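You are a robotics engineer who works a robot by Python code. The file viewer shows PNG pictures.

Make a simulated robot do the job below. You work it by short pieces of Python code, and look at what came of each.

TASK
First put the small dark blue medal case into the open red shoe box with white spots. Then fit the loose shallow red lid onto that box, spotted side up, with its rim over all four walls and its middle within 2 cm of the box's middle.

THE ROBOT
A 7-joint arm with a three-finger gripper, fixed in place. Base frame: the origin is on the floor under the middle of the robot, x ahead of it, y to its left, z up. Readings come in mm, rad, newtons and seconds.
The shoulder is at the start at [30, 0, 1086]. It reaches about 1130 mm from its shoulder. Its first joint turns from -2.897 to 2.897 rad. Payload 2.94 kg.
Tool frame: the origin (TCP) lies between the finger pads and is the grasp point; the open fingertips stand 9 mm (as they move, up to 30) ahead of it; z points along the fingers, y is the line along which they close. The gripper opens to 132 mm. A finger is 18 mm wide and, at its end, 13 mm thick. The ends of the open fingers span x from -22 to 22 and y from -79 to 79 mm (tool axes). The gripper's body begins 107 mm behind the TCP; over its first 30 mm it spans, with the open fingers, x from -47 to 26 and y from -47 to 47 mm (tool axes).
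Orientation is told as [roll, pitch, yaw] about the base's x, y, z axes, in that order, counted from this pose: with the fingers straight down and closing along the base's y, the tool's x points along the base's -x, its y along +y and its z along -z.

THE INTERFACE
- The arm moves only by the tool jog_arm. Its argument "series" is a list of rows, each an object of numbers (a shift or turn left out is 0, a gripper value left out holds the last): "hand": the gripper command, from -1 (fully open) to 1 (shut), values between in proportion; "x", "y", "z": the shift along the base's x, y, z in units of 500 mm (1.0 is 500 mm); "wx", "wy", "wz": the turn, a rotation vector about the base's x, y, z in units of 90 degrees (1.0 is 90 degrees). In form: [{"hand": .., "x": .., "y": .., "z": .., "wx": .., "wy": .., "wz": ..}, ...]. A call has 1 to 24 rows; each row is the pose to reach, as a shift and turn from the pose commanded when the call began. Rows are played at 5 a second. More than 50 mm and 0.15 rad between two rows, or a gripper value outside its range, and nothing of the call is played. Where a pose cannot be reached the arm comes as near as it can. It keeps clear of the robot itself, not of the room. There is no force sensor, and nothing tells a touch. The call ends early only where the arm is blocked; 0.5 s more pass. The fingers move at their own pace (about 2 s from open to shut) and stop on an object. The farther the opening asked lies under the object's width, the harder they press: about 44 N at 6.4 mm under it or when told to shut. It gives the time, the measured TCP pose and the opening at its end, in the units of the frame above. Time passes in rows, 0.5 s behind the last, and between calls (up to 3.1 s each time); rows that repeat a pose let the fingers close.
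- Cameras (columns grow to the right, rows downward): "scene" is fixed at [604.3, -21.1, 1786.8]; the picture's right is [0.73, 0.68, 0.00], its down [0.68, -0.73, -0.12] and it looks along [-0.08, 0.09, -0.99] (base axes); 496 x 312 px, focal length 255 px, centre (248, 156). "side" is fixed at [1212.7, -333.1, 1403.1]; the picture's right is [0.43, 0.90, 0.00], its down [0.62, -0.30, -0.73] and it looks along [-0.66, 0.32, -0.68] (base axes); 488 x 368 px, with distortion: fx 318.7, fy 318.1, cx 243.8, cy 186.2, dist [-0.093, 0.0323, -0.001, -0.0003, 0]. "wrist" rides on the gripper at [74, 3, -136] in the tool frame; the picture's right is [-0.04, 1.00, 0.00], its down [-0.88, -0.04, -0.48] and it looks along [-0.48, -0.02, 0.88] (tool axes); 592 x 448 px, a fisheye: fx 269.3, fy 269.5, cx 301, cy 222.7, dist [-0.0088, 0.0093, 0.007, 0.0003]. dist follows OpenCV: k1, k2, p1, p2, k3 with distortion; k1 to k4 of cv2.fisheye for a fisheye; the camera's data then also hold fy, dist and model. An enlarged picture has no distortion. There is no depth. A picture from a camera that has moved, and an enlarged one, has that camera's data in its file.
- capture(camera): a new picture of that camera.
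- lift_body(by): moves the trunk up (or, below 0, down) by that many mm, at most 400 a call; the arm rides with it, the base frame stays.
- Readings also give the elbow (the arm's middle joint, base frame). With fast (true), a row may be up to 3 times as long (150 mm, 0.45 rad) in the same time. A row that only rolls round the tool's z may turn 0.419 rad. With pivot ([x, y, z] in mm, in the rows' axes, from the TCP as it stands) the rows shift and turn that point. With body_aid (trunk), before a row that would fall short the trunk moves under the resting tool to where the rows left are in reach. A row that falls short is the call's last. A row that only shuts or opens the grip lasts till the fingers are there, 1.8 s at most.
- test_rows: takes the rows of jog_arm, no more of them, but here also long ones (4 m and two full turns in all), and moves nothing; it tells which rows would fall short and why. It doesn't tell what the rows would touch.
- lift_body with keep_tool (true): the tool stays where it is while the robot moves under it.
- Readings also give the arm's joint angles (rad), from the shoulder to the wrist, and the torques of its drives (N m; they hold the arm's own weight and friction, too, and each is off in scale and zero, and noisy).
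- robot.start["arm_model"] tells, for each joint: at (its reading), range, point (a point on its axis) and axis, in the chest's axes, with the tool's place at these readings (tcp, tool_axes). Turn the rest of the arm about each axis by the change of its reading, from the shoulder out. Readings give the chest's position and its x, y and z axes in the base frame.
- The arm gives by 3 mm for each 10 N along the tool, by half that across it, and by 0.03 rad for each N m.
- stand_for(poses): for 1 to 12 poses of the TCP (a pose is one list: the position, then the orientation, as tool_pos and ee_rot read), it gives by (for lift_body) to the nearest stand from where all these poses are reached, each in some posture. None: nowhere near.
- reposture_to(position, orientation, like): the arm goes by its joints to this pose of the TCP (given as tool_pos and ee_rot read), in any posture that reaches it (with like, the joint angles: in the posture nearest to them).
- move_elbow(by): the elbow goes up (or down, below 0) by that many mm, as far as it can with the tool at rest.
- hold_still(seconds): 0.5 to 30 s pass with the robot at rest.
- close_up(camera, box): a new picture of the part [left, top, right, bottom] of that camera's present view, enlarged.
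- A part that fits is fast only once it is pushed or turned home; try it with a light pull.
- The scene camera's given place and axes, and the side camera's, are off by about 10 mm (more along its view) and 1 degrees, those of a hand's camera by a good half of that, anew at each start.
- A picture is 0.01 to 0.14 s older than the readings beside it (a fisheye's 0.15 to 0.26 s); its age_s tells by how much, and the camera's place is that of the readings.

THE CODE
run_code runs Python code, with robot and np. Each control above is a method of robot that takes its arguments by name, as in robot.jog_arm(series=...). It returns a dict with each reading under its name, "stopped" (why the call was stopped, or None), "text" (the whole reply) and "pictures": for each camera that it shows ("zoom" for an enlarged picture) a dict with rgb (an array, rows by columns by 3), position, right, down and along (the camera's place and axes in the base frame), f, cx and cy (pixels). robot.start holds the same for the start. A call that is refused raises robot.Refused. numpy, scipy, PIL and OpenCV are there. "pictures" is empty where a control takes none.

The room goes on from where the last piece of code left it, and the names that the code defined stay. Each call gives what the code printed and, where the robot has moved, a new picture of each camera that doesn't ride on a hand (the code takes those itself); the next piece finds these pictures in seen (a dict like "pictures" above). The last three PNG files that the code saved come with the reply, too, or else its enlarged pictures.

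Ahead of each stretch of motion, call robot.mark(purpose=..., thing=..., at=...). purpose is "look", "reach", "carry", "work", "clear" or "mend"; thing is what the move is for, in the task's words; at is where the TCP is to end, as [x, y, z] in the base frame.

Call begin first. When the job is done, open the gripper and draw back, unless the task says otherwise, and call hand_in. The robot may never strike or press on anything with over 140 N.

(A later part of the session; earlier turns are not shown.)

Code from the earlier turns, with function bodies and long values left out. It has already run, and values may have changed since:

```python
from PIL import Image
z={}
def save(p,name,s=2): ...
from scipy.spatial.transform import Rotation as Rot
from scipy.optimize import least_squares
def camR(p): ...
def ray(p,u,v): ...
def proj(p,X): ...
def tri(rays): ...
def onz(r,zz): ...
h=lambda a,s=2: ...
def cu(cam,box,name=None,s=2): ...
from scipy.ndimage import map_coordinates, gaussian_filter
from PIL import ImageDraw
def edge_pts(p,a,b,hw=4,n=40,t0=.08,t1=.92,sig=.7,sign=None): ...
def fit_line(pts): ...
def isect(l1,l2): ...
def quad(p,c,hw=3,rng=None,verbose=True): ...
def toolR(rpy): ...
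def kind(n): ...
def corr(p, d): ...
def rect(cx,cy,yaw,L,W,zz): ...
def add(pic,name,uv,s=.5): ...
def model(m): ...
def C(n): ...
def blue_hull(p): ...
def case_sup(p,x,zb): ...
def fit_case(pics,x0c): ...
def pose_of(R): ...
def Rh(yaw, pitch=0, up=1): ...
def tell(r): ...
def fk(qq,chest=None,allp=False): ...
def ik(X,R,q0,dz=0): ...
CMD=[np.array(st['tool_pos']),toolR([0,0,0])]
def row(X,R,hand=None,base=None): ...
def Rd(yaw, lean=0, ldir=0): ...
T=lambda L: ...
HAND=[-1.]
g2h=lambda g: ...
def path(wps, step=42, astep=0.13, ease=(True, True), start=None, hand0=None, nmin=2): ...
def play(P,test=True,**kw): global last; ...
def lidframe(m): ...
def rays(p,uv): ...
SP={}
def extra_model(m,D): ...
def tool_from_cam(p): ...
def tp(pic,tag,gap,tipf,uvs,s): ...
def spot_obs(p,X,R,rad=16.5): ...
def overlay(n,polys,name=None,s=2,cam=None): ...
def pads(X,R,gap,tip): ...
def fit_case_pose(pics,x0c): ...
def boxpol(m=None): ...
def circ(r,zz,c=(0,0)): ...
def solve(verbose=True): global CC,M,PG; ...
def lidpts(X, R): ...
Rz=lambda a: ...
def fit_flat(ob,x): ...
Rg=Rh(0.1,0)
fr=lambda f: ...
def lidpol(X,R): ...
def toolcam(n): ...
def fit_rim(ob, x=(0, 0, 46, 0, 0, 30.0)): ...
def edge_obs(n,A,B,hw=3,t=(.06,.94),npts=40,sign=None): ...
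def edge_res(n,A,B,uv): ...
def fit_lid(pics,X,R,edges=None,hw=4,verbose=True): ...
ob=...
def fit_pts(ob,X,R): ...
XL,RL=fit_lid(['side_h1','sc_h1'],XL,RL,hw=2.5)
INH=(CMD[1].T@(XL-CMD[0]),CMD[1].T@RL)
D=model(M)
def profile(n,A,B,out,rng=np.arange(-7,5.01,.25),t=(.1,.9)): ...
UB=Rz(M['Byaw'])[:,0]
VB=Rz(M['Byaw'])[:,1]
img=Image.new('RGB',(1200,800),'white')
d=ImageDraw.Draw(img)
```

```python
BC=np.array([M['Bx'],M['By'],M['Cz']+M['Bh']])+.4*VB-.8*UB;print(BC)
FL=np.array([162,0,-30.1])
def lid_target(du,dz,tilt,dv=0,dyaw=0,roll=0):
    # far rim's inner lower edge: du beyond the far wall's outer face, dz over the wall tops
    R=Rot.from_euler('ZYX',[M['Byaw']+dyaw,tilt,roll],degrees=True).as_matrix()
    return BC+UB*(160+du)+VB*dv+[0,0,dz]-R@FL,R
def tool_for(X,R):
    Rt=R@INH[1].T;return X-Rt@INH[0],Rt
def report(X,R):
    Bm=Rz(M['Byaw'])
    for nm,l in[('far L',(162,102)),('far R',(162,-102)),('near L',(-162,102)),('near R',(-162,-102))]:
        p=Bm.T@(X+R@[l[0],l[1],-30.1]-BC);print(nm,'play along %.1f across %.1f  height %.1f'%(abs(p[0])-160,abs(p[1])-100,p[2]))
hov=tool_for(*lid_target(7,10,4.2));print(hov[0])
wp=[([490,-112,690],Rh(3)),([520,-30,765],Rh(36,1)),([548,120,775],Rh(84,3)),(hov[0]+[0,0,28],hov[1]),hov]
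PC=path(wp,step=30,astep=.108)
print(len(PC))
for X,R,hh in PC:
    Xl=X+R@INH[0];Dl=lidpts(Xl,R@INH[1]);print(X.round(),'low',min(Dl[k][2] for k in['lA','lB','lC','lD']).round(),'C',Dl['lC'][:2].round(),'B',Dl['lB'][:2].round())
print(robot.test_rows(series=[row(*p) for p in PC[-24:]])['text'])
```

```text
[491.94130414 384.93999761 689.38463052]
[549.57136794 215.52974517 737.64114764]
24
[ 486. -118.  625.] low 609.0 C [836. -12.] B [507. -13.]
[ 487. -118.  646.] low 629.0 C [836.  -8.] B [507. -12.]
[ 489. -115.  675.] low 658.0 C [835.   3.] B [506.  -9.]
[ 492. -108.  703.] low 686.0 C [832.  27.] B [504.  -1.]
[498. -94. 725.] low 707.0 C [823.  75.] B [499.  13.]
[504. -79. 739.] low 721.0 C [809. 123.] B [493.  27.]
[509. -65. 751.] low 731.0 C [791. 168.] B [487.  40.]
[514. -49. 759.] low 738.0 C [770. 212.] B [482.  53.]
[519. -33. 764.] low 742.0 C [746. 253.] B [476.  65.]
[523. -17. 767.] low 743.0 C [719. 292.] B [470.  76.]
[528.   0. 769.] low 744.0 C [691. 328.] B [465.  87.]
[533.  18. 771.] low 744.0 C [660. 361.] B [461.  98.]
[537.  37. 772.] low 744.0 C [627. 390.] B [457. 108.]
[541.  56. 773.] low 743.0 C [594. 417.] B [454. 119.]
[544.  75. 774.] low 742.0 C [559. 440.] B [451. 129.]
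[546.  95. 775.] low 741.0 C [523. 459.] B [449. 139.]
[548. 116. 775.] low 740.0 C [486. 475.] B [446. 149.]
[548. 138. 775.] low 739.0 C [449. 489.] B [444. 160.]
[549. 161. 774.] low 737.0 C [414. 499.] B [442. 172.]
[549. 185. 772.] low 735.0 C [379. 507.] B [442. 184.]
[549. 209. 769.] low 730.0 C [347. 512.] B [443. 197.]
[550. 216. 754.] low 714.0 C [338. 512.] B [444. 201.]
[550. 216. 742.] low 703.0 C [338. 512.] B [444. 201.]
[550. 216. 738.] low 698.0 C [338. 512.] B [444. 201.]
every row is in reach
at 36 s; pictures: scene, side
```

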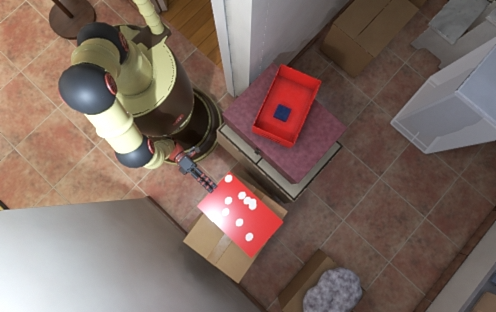

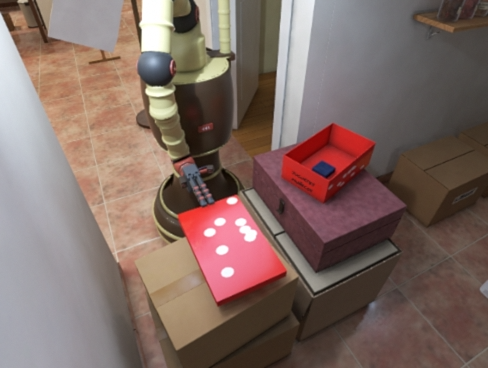

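```python
robot.mark(purpose='carry',thing='loose shallow red lid',at=[553,202,679])
r=play(PC)
def shots(tag):
    z['w'+tag]=robot.capture(camera='wrist')['pictures']['wrist'];save(z['w'+tag],'w'+tag)
    cu('scene',[240,55,330,150],'sc_'+tag);cu('side',[270,103,390,205],'side_'+tag)
shots('12')
XL=CMD[0]+CMD[1]@INH[0];RL=CMD[1]@INH[1]
XL,RL=fit_lid(['side_12','sc_12'],XL,RL,hw=6)
report(XL,RL)
```

```text
24 rows; t 42.4 pos [548.9, 217.4, 739.2] err [-0.7  1.9  1.6] [-0.04  0.04 -0.31] gap 29.7 
 q [0.063, 0.972, 0.901, 0.827, 1.196, 1.672, -1.164] tau [0.97, -34.4, -19.47, -7.47, 0.76, 2.72, 0.1] chest [6.1, 0.8, 1095.5]
lid [490.4 392.2 742.2] yaw,pitch(nose down),roll [108.46   3.62   0.12] rms 0.23 8 12
[('side', 'LA', 'LB', [-0.4, -0.5]), ('side', 'LB', 'LC', [-0.4, 0.4]), ('side', 'LC', 'LD', [0.5, 0.0]), ('side', 'LD', 'LA', [-0.3, -0.2]), ('sc_1', 'LA', 'LB', [-0.2, -0.2]), ('sc_1', 'LB', 'LC', [-0.3, -0.4]), ('sc_1', 'LC', 'LD', [-0.2, -0.2]), ('sc_1', 'LD', 'LA', [-0.1, -0.5])]
far L play along 7.5 across 0.6  height 12.8
far R play along 6.8 across 3.4  height 12.4
near L play along -4.2 across 1.8  height 33.2
near R play along -3.4 across 2.2  height 32.8
at 42 s; pictures: scene, side, w12.png, sc_12.png, side_12.png
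```

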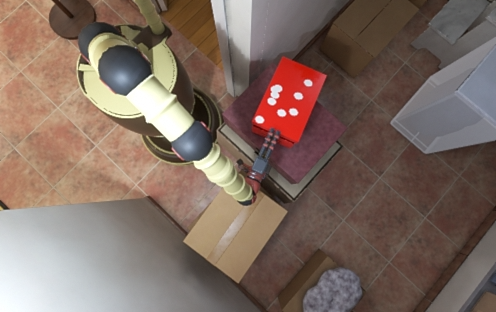

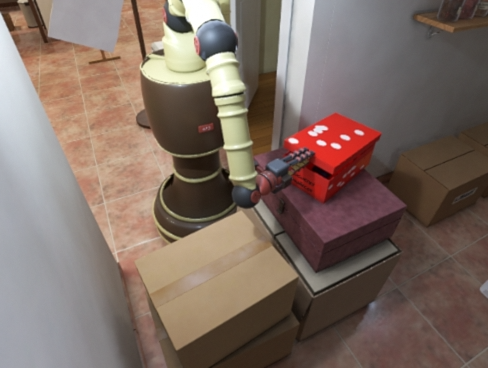

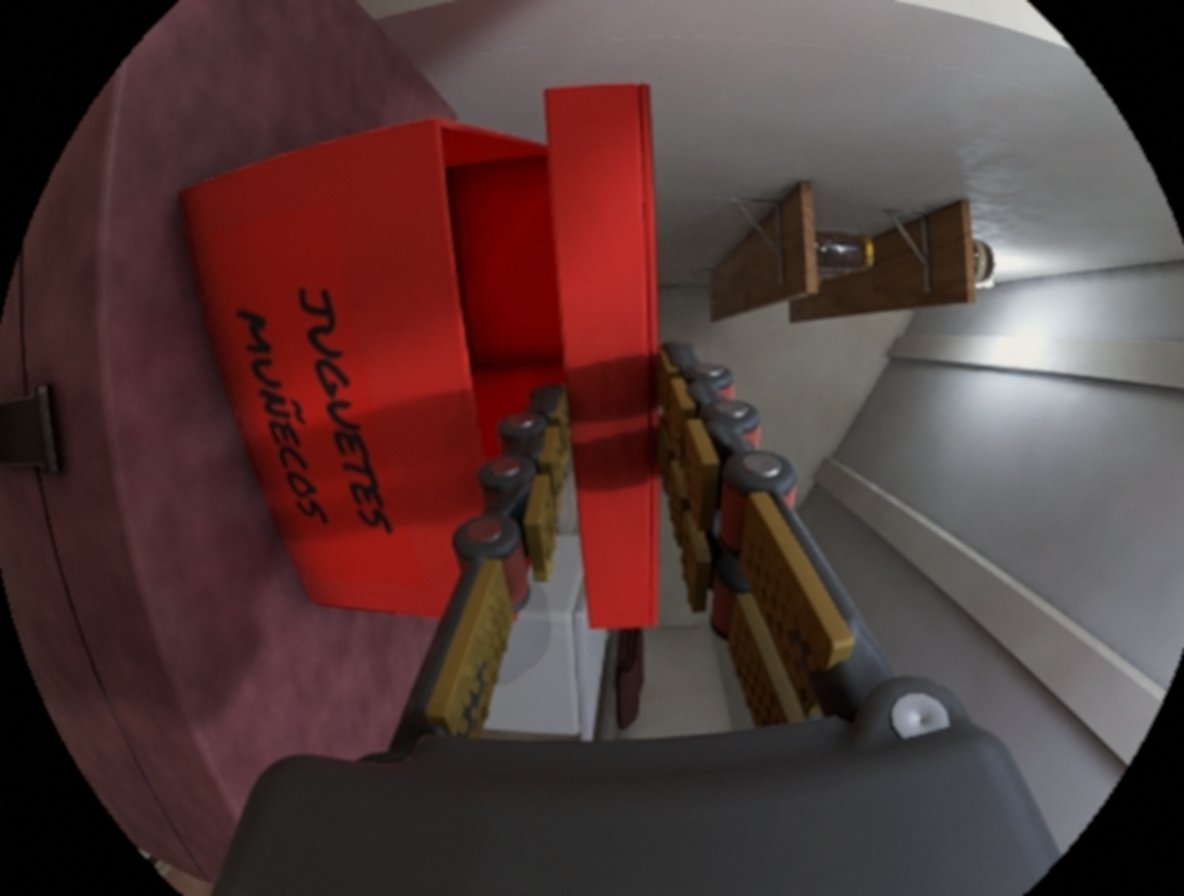

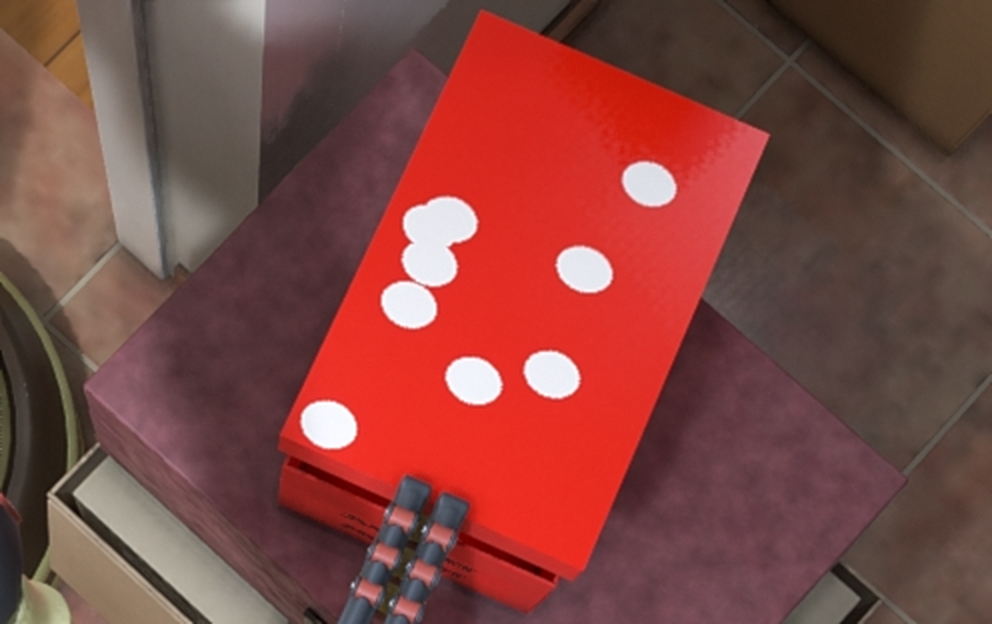

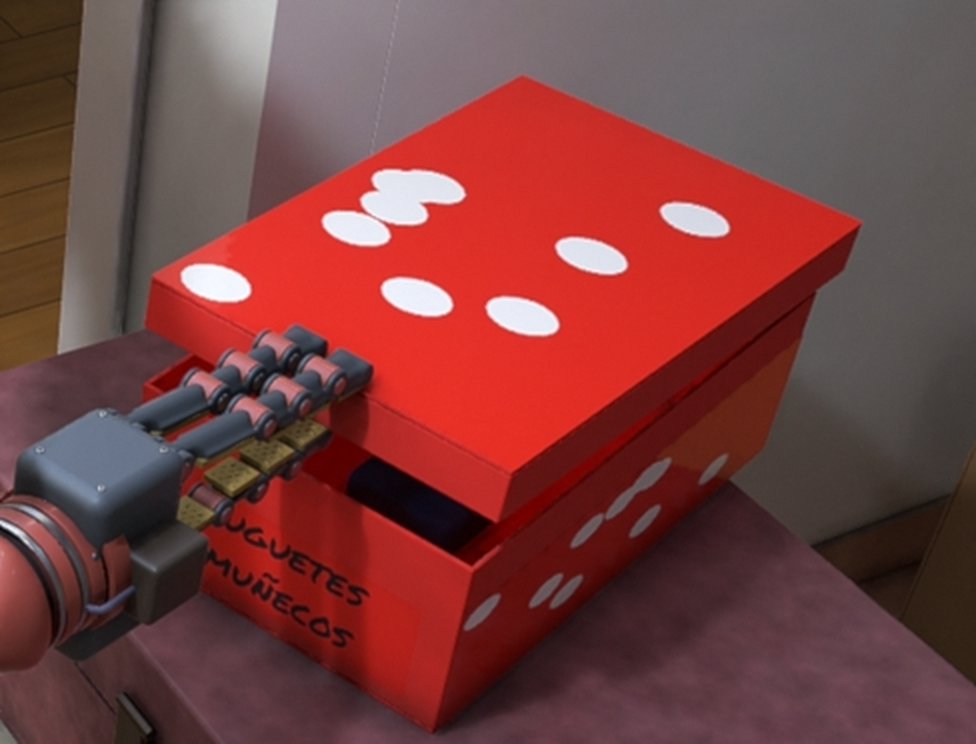

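```python
cu('wrist',[240,140,390,320],'w12_a',1)
a_,b_=[z[k]['rgb'].astype(float) for k in('w11_a','w12_a')]
for k in('w11_a','w12_a'):
    print(k,[np.round(fit_line(edge_pts(z[k],A_,B_,3))[0],1) for A_,B_ in[((229,559),(333,555)),((180,20),(190,150)),((334,20),(334,100))]])
INH=(CMD[1].T@(XL-CMD[0]),CMD[1].T@RL)
t1=tool_for(*lid_target(6,2.5,4.2))
mid=((CMD[0]+t1[0])/2,Rot.from_rotvec(Rot.from_matrix(t1[1]@CMD[1].T).as_rotvec()/2).as_matrix()@CMD[1])
r=play([(*mid,HAND[0]),(*t1,HAND[0])])
def meas(tag,hw=4):
    global XL,RL
    shots(tag)
    XL,RL=fit_lid(['side_'+tag,'sc_'+tag],CMD[0]+CMD[1]@INH[0],CMD[1]@INH[1],hw=hw);report(XL,RL)
meas('13')
```

```text
w11_a [array([277.7, 558.5]), array([183.2,  85.1]), array([333.9,  60. ])]
w12_a [array([277.7, 558.7]), array([184.5,  83.6]), array([331.1,  34. ])]
2 rows; t 43.2 pos [549.6, 216.6, 731.8] err [-0.1  1.9  0.7] [-0.2  -0.01 -0.24] gap 29.7 
 q [0.063, 0.983, 0.897, 0.819, 1.185, 1.662, -1.166] tau [0.54, -34.37, -19.68, -7.48, 0.75, 2.51, 0.17] chest [6.0, 0.8, 1095.5]
lid [489.6 391.1 733. ] yaw,pitch(nose down),roll [1.0877e+02 4.3400e+00 2.0000e-02] rms 0.23 8 12
[('side', 'LA', 'LB', [-0.4, -0.5]), ('side', 'LB', 'LC', [-0.4, 0.4]), ('side', 'LC', 'LD', [0.5, -0.0]), ('side', 'LD', 'LA', [-0.3, -0.2]), ('sc_1', 'LA', 'LB', [-0.3, -0.3]), ('sc_1', 'LB', 'LC', [-0.3, -0.4]), ('sc_1', 'LC', 'LD', [-0.2, -0.2]), ('sc_1', 'LD', 'LA', [-0.1, -0.4])]
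far L play along 5.7 across 2.6  height 1.4
far R play along 6.0 across 1.4  height 1.3
near L play along -2.6 across 2.0  height 25.9
near R play along -2.9 across 2.0  height 25.8
at 43 s; pictures: scene, side, w13.png, sc_13.png, side_13.png
```

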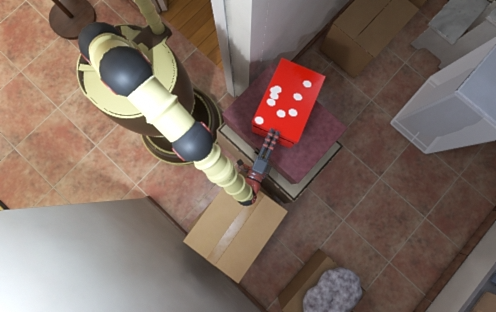

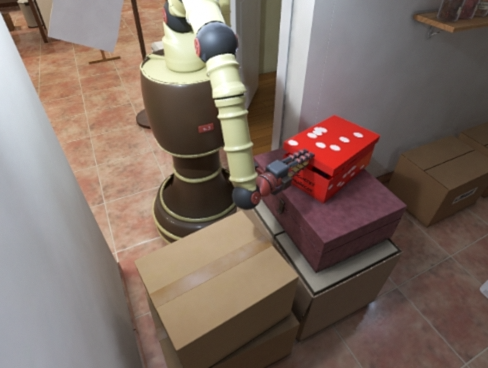

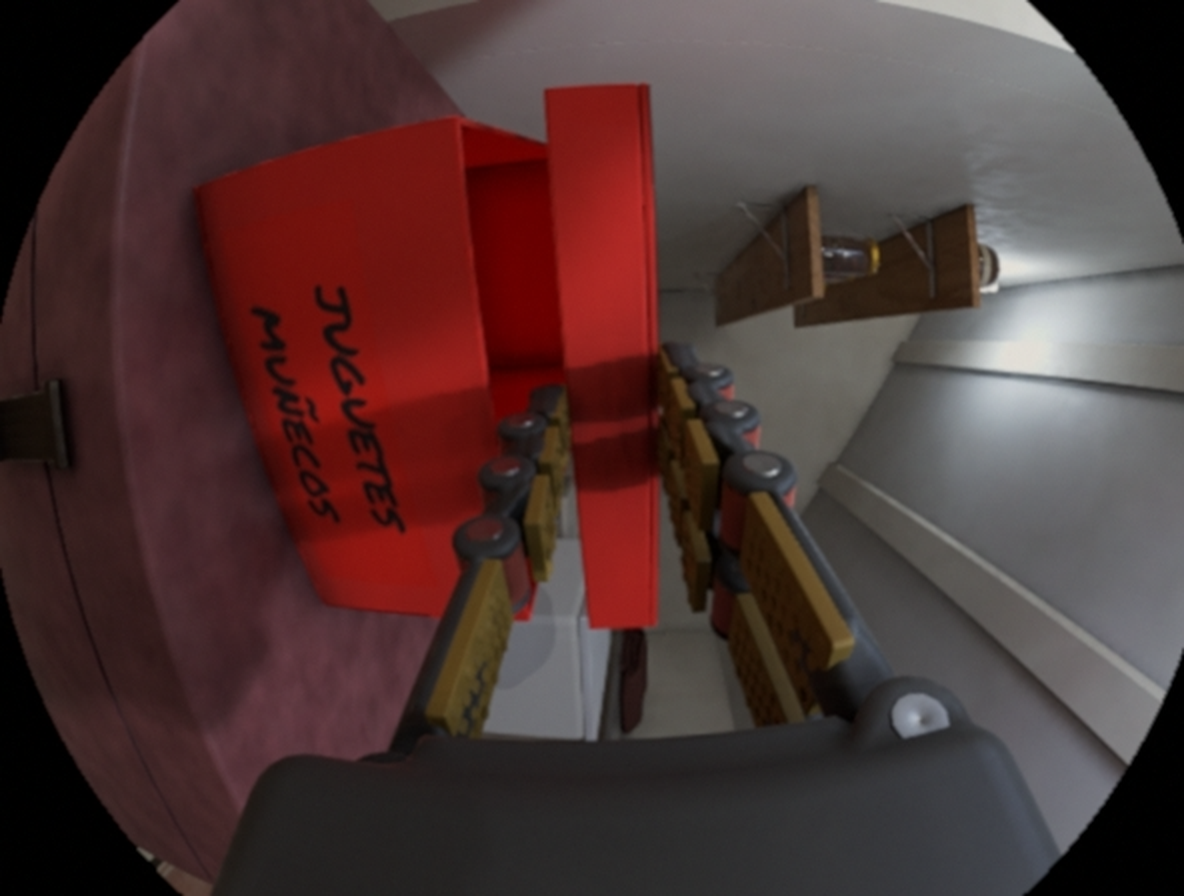

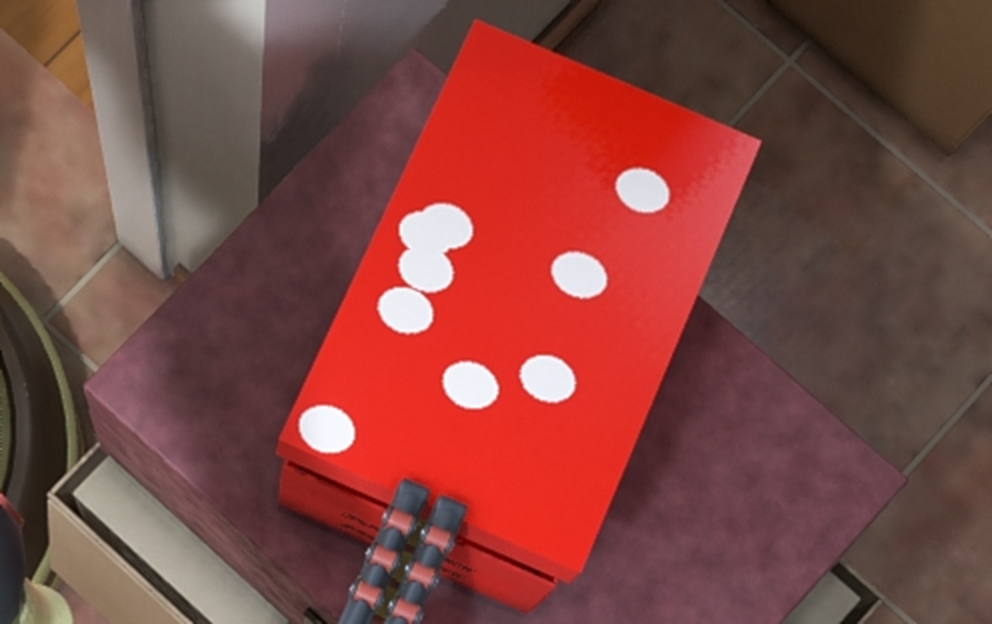

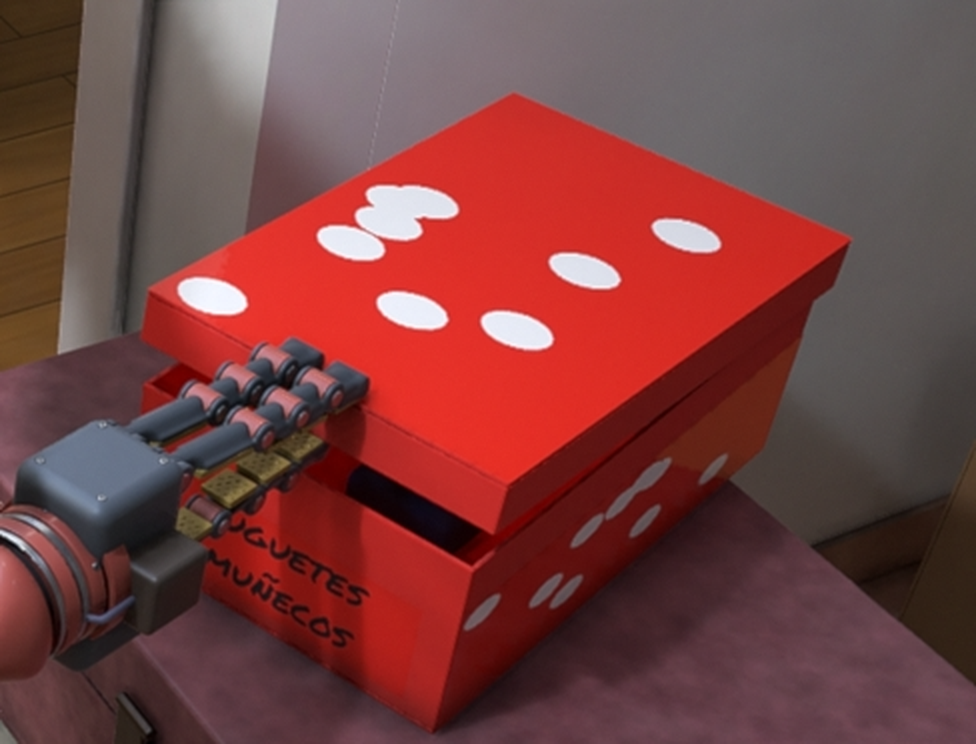

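```python
cu('wrist',[215,25,335,125],'w13_b');cu('wrist',[150,180,340,325],'w13_a');cu('wrist',[80,40,300,320],'w13_c')
```

```text
at 43 s; pictures: w13_b.png, w13_a.png, w13_c.png
```

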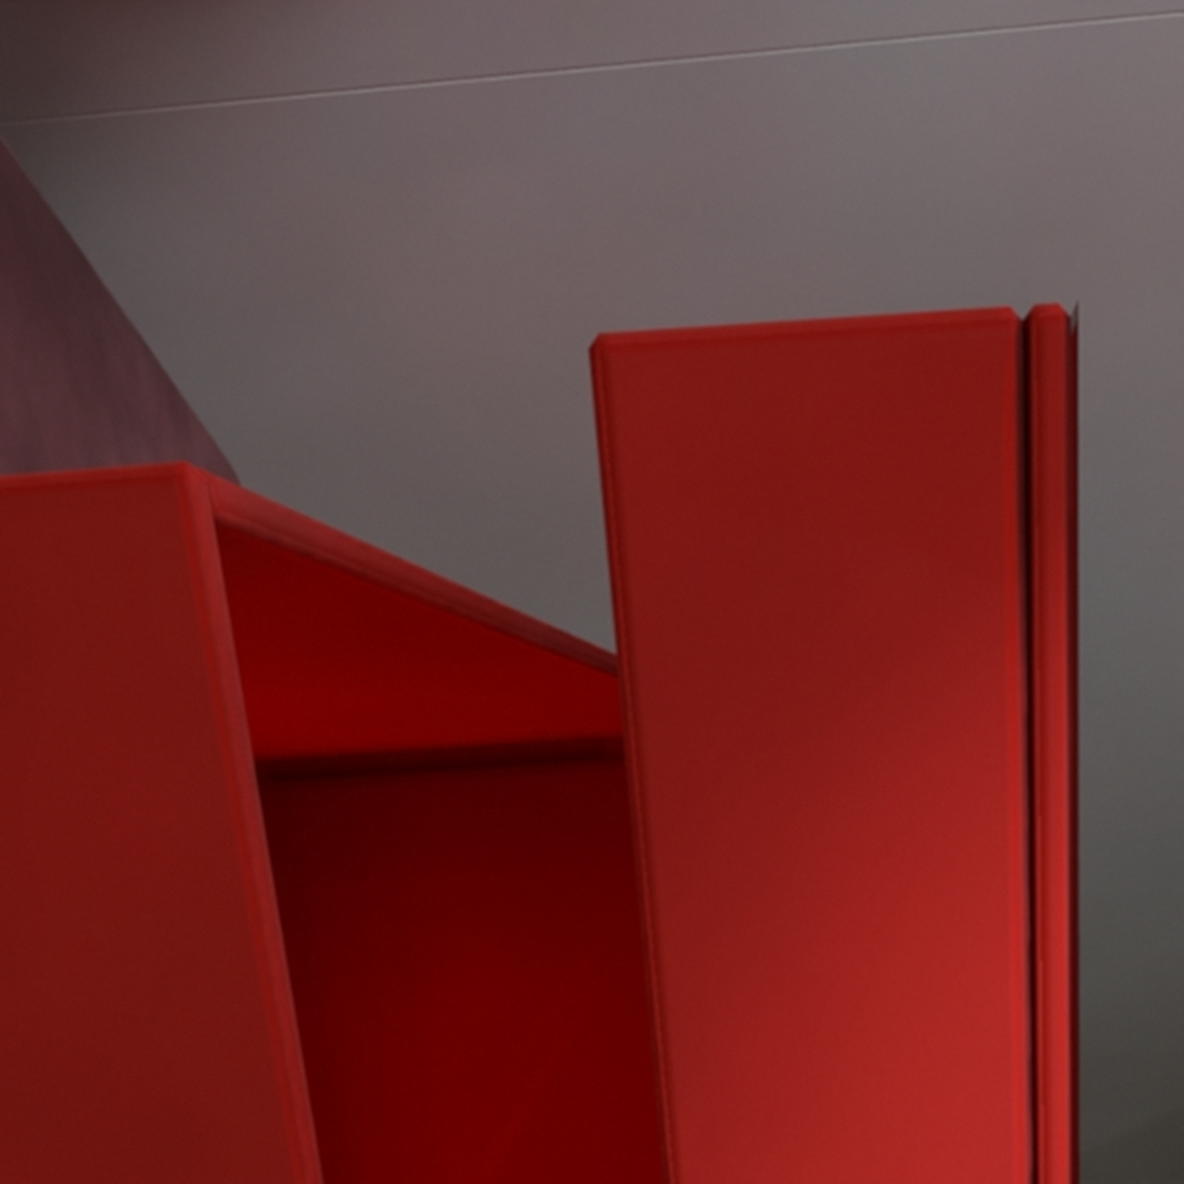

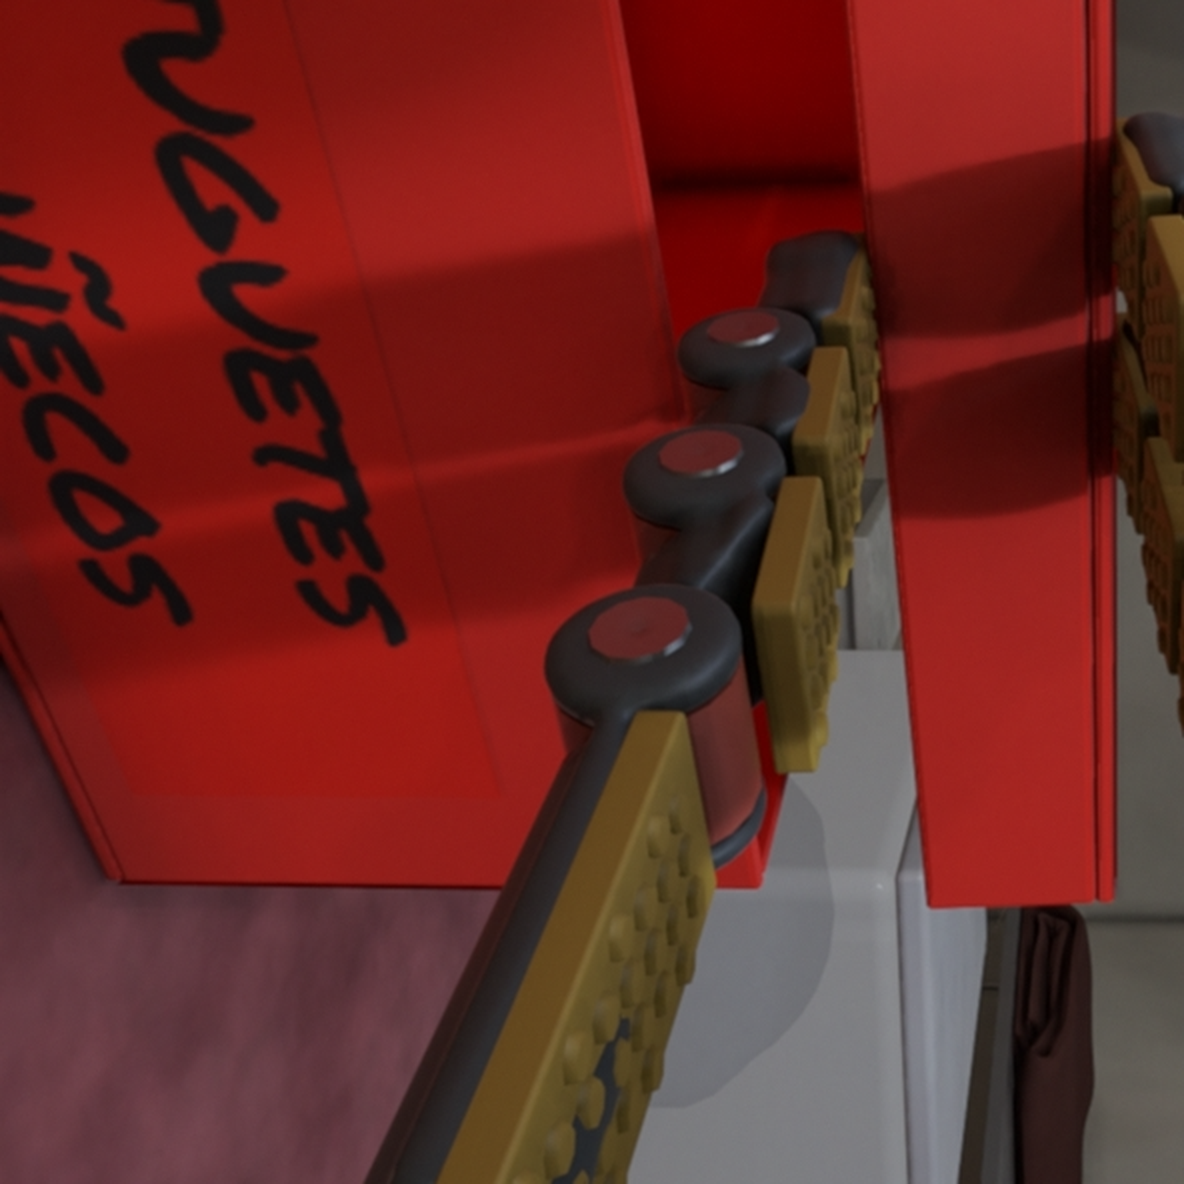

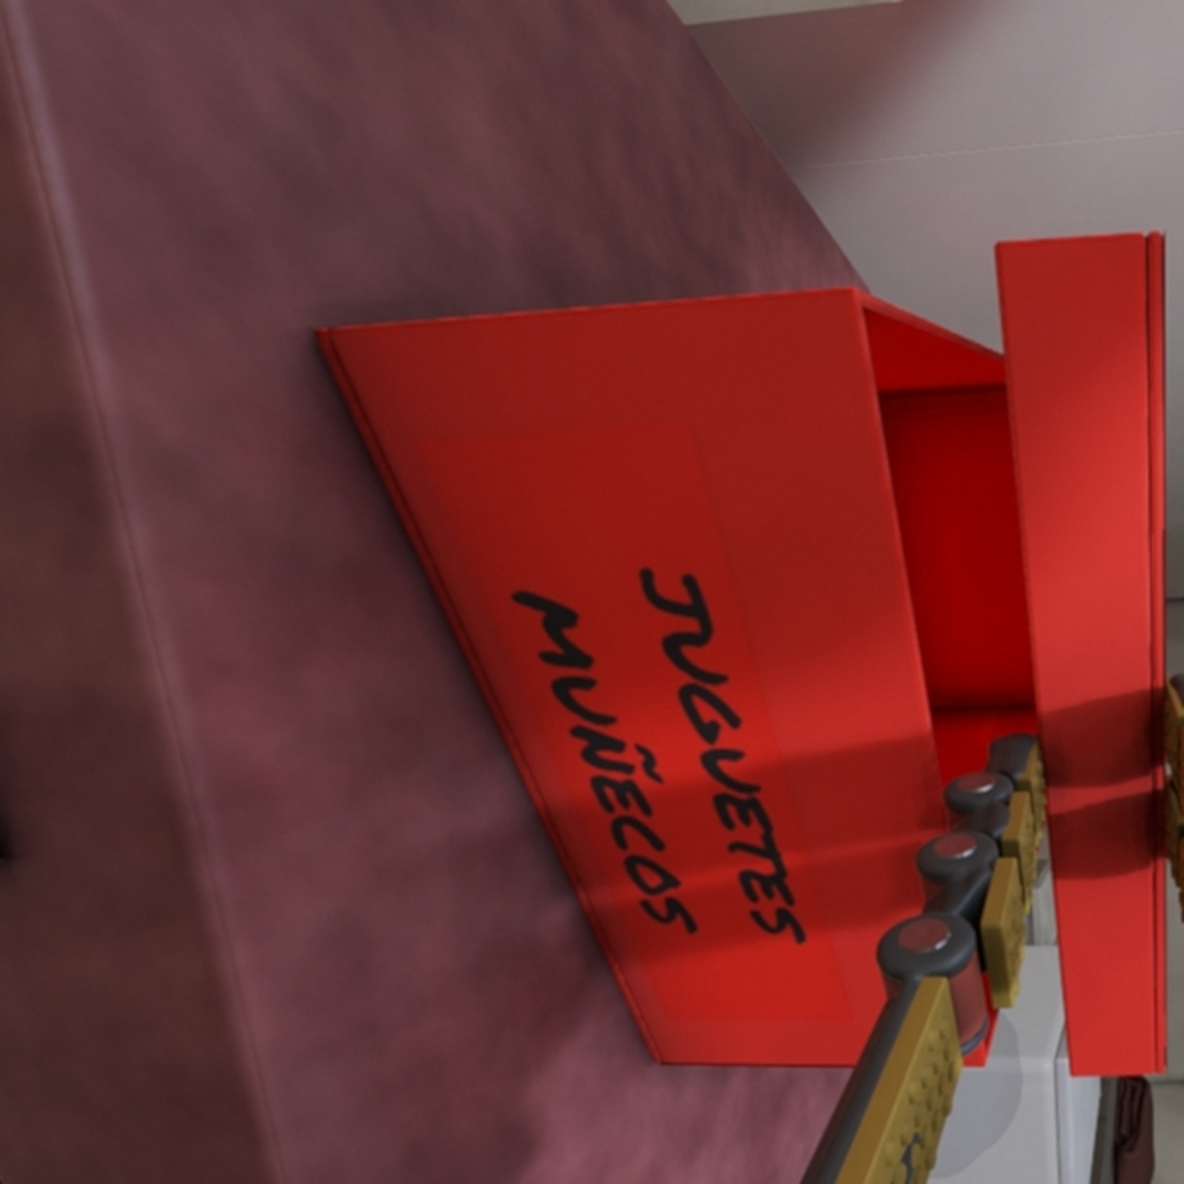

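```python
def boxpt(n):
    u,v,zz={'B1':(-160,100,0),'B4':(-160,-100,0),'B2':(160,100,0),'B3':(160,-100,0),'b1':(-160,100,-109.4),'b4':(-160,-100,-109.4),'b2':(160,100,-109.4),'b3':(160,-100,-109.4)}[n]
    return BC+UB*u+VB*v+[0,0,zz]
def fit_tool(ob,eds):
    X0,R0=tool_from_cam(z[ob[0][0]])
    def f(x):
        X=X0+x[:3];R=Rot.from_rotvec(x[3:]/200).as_matrix()@R0;r=[]
        for p,n,uv in ob: r+=list(proj(toolcam(p),R.T@(boxpt(n)-X))[0]-uv)
        for p,a,b,uv in eds:
            A,B=proj(toolcam(p),[R.T@(boxpt(a)-X),R.T@(boxpt(b)-X)]);d=(B-A)/np.linalg.norm(B-A);r.append((uv-A)@[-d[1],d[0]])
        return np.array(r)
    s=least_squares(f,np.zeros(6));print('res',s.fun.round(1),s.x.round(1));return X0+s.x[:3],Rot.from_rotvec(s.x[3:]/200).as_matrix()@R0
H=lambda a:np.array(h(a))
Xt,Rt=fit_tool([('w13_b','B1',H((187,461))),('w13_a','B4',H((759,889))),('w13_c','b1',H((313,329))),('w13_a','b4',H((112,882)))],[('w13_b','B1','B2',H((615,653))),('w13_a','B4','B3',H((788,775)))])
Bm=Rz(M['Byaw'])
print('tool in box frame',(Bm.T@(Xt-BC)).round(1),'yaw',np.degrees(np.arctan2(Rt[1,2],Rt[0,2])).round(2),'pitch',np.degrees(-np.arcsin(Rt[2,2])).round(2),'roll',np.degrees(np.arcsin(Rt[2,0])).round(2))
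M['LW']=209.8;M['LL']=329.9
xr=fit_rim([('w13_b','LB',H((1078,301))),('w13_b','lB',H((588,335))),('w13_a','LA',H((1116,900))),('w13_a','lA',H((928,909)))])
print('rim lower outer edge in box frame',(Bm.T@(Xt+Rt@(xr[:3]+[0,-15,0])-BC)).round(1))
print('by fixed cams',(Bm.T@(XL+RL@[-165,0,-30.1]-BC)).round(1))
print('lower tip',(Bm.T@(Xt+Rt@[0,-15,30.5]-BC)).round(1))
```

```text
res [-0.   0.   0.9  0.1 -0.1  0.5 -1.1 -0.8 -0.1 -0.4] [ 1.1 -3.1  1.4  0.8  1.2  1.2]
tool in box frame [-183.2    0.2   43.5] yaw 109.0 pitch 4.1 roll 0.31
[-0.5  -0.11 24.96 -0.14  0.   30.35] [-0.2  0.5  0.1 -0.5  0.7  0.4 -0.4 -0.3  0. ]
rim lower outer edge in box frame [-1.594e+02 -1.000e-01  2.660e+01]
by fixed cams [-160.2   -0.    26.1]
lower tip [-153.9    0.4   26.3]
at 43 s; pictures: none, as the robot has not moved
```

```python
INH=(CMD[1].T@(XL-CMD[0]),CMD[1].T@RL)
def lt(du,far,near,dv=0,dyaw=0): return (*tool_for(*lid_target(du,far,np.degrees(np.arcsin((near-far)/324)),dv,dyaw)),HAND[0])
robot.mark(purpose='carry',thing='loose shallow red lid',at=[553,205,679])
r=play([lt(5.5,-3,21.5,.2,.03),lt(4,-6,18.5,.1,.02),lt(1,-7,16.5),lt(-1.2,-7.5,14)])
meas('14')
```

```text
4 rows; t 44.6 pos [551.4, 209.7, 720.1] err [-0.6  2.   1.1] [ 0.08 -0.02 -0.08] gap 29.7 
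 q [0.075, 1.031, 0.88, 0.787, 1.18, 1.677, -1.169] tau [1.3, -34.11, -20.39, -8.5, 0.77, 2.49, 0.14] chest [5.9, 0.9, 1095.5]
lid [491.1 384.  723.4] yaw,pitch(nose down),roll [ 1.0874e+02  3.6700e+00 -1.0000e-01] rms 0.19 8 12
[('side', 'LA', 'LB', [-0.4, -0.3]), ('side', 'LB', 'LC', [-0.3, 0.4]), ('side', 'LC', 'LD', [0.4, 0.0]), ('side', 'LD', 'LA', [-0.2, -0.2]), ('sc_1', 'LA', 'LB', [-0.2, -0.3]), ('sc_1', 'LB', 'LC', [-0.2, -0.3]), ('sc_1', 'LC', 'LD', [-0.2, -0.1]), ('sc_1', 'LD', 'LA', [-0.1, -0.3])]
far L play along -1.0 across 3.3  height -6.5
far R play along -0.7 across 0.7  height -6.2
near L play along 4.4 across 2.9  height 14.2
near R play along 4.1 across 1.1  height 14.6
at 45 s; pictures: scene, side, w14.png, sc_14.png, side_14.png
```

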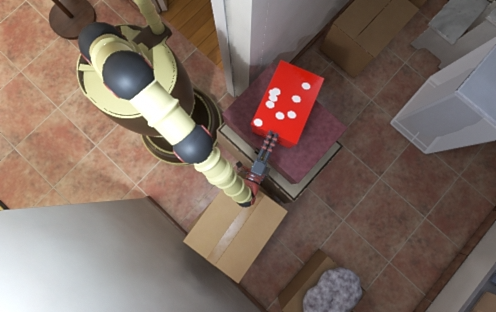

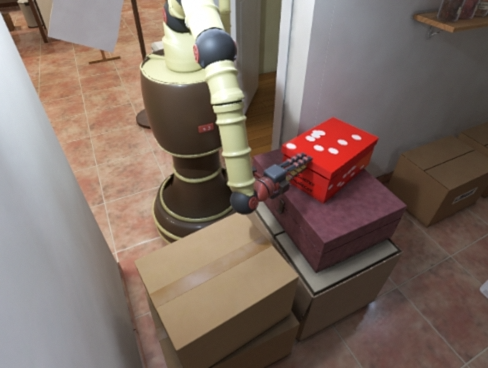

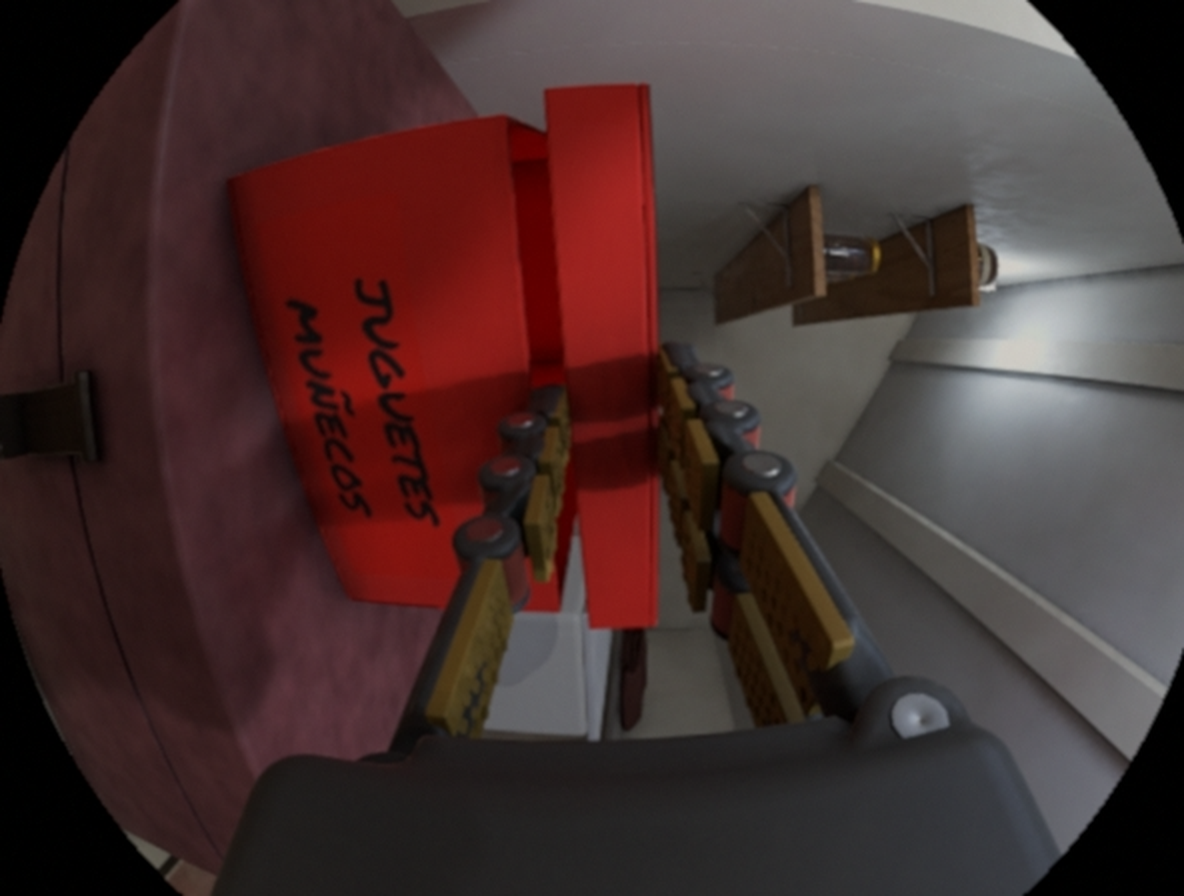

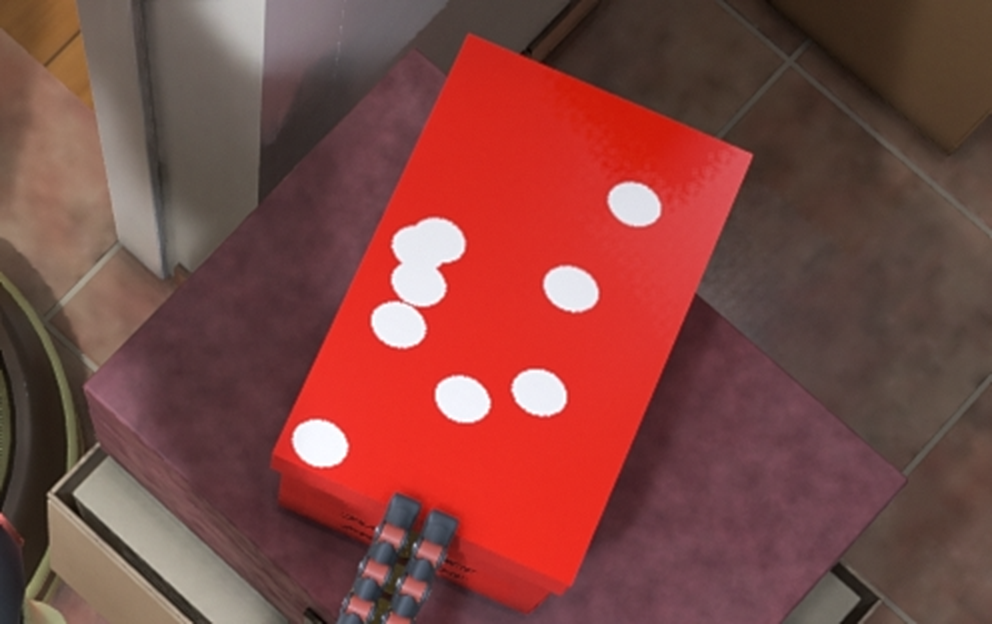

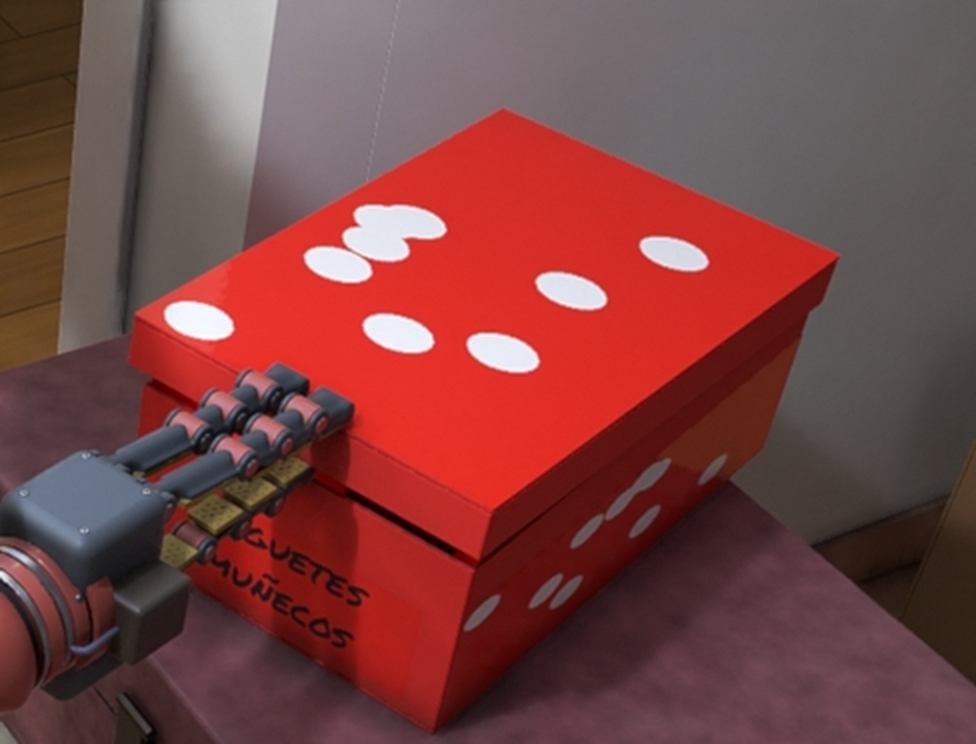

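```python
def boxshift(tags):
    for cam,eds in(('sc_',[('b4','b1',(.1,.35)),('b4','b1',(.7,.9))]),('side_',[('b4','b1',(.1,.6)),('b3','b4',(.35,.9)),('b4','B4',(.1,.6))])):
        for a,b,t in eds:
            out=[]
            for tg in tags:
                e=edge_obs(cam+tg,boxpt(a),boxpt(b),4,t=t);out.append(edge_res(cam+tg,boxpt(a),boxpt(b),e[0]).round(2).tolist() if e else None)
            print(cam,a,b,out)
boxshift(['12','13','14'])
cu('wrist',[215,25,335,125],'w14_b');cu('wrist',[150,180,340,325],'w14_a');cu('wrist',[245,175,305,235],'w14_t')
```

```text
sc_ b4 b1 [[0.64, 0.46], [0.65, 0.44], [0.13, 0.22]]
sc_ b4 b1 [[0.67, 0.84], [0.68, 0.84], [0.19, 0.55]]
side_ b4 b1 [[1.4, 1.24], [1.42, 1.22], [1.2, 0.79]]
side_ b3 b4 [[0.94, 1.1], [0.92, 1.09], [0.8, 0.84]]
side_ b4 B4 [[-0.39, -0.56], [-0.39, -0.55], [-0.3, -0.38]]
at 45 s; pictures: w14_b.png, w14_a.png, w14_t.png
```

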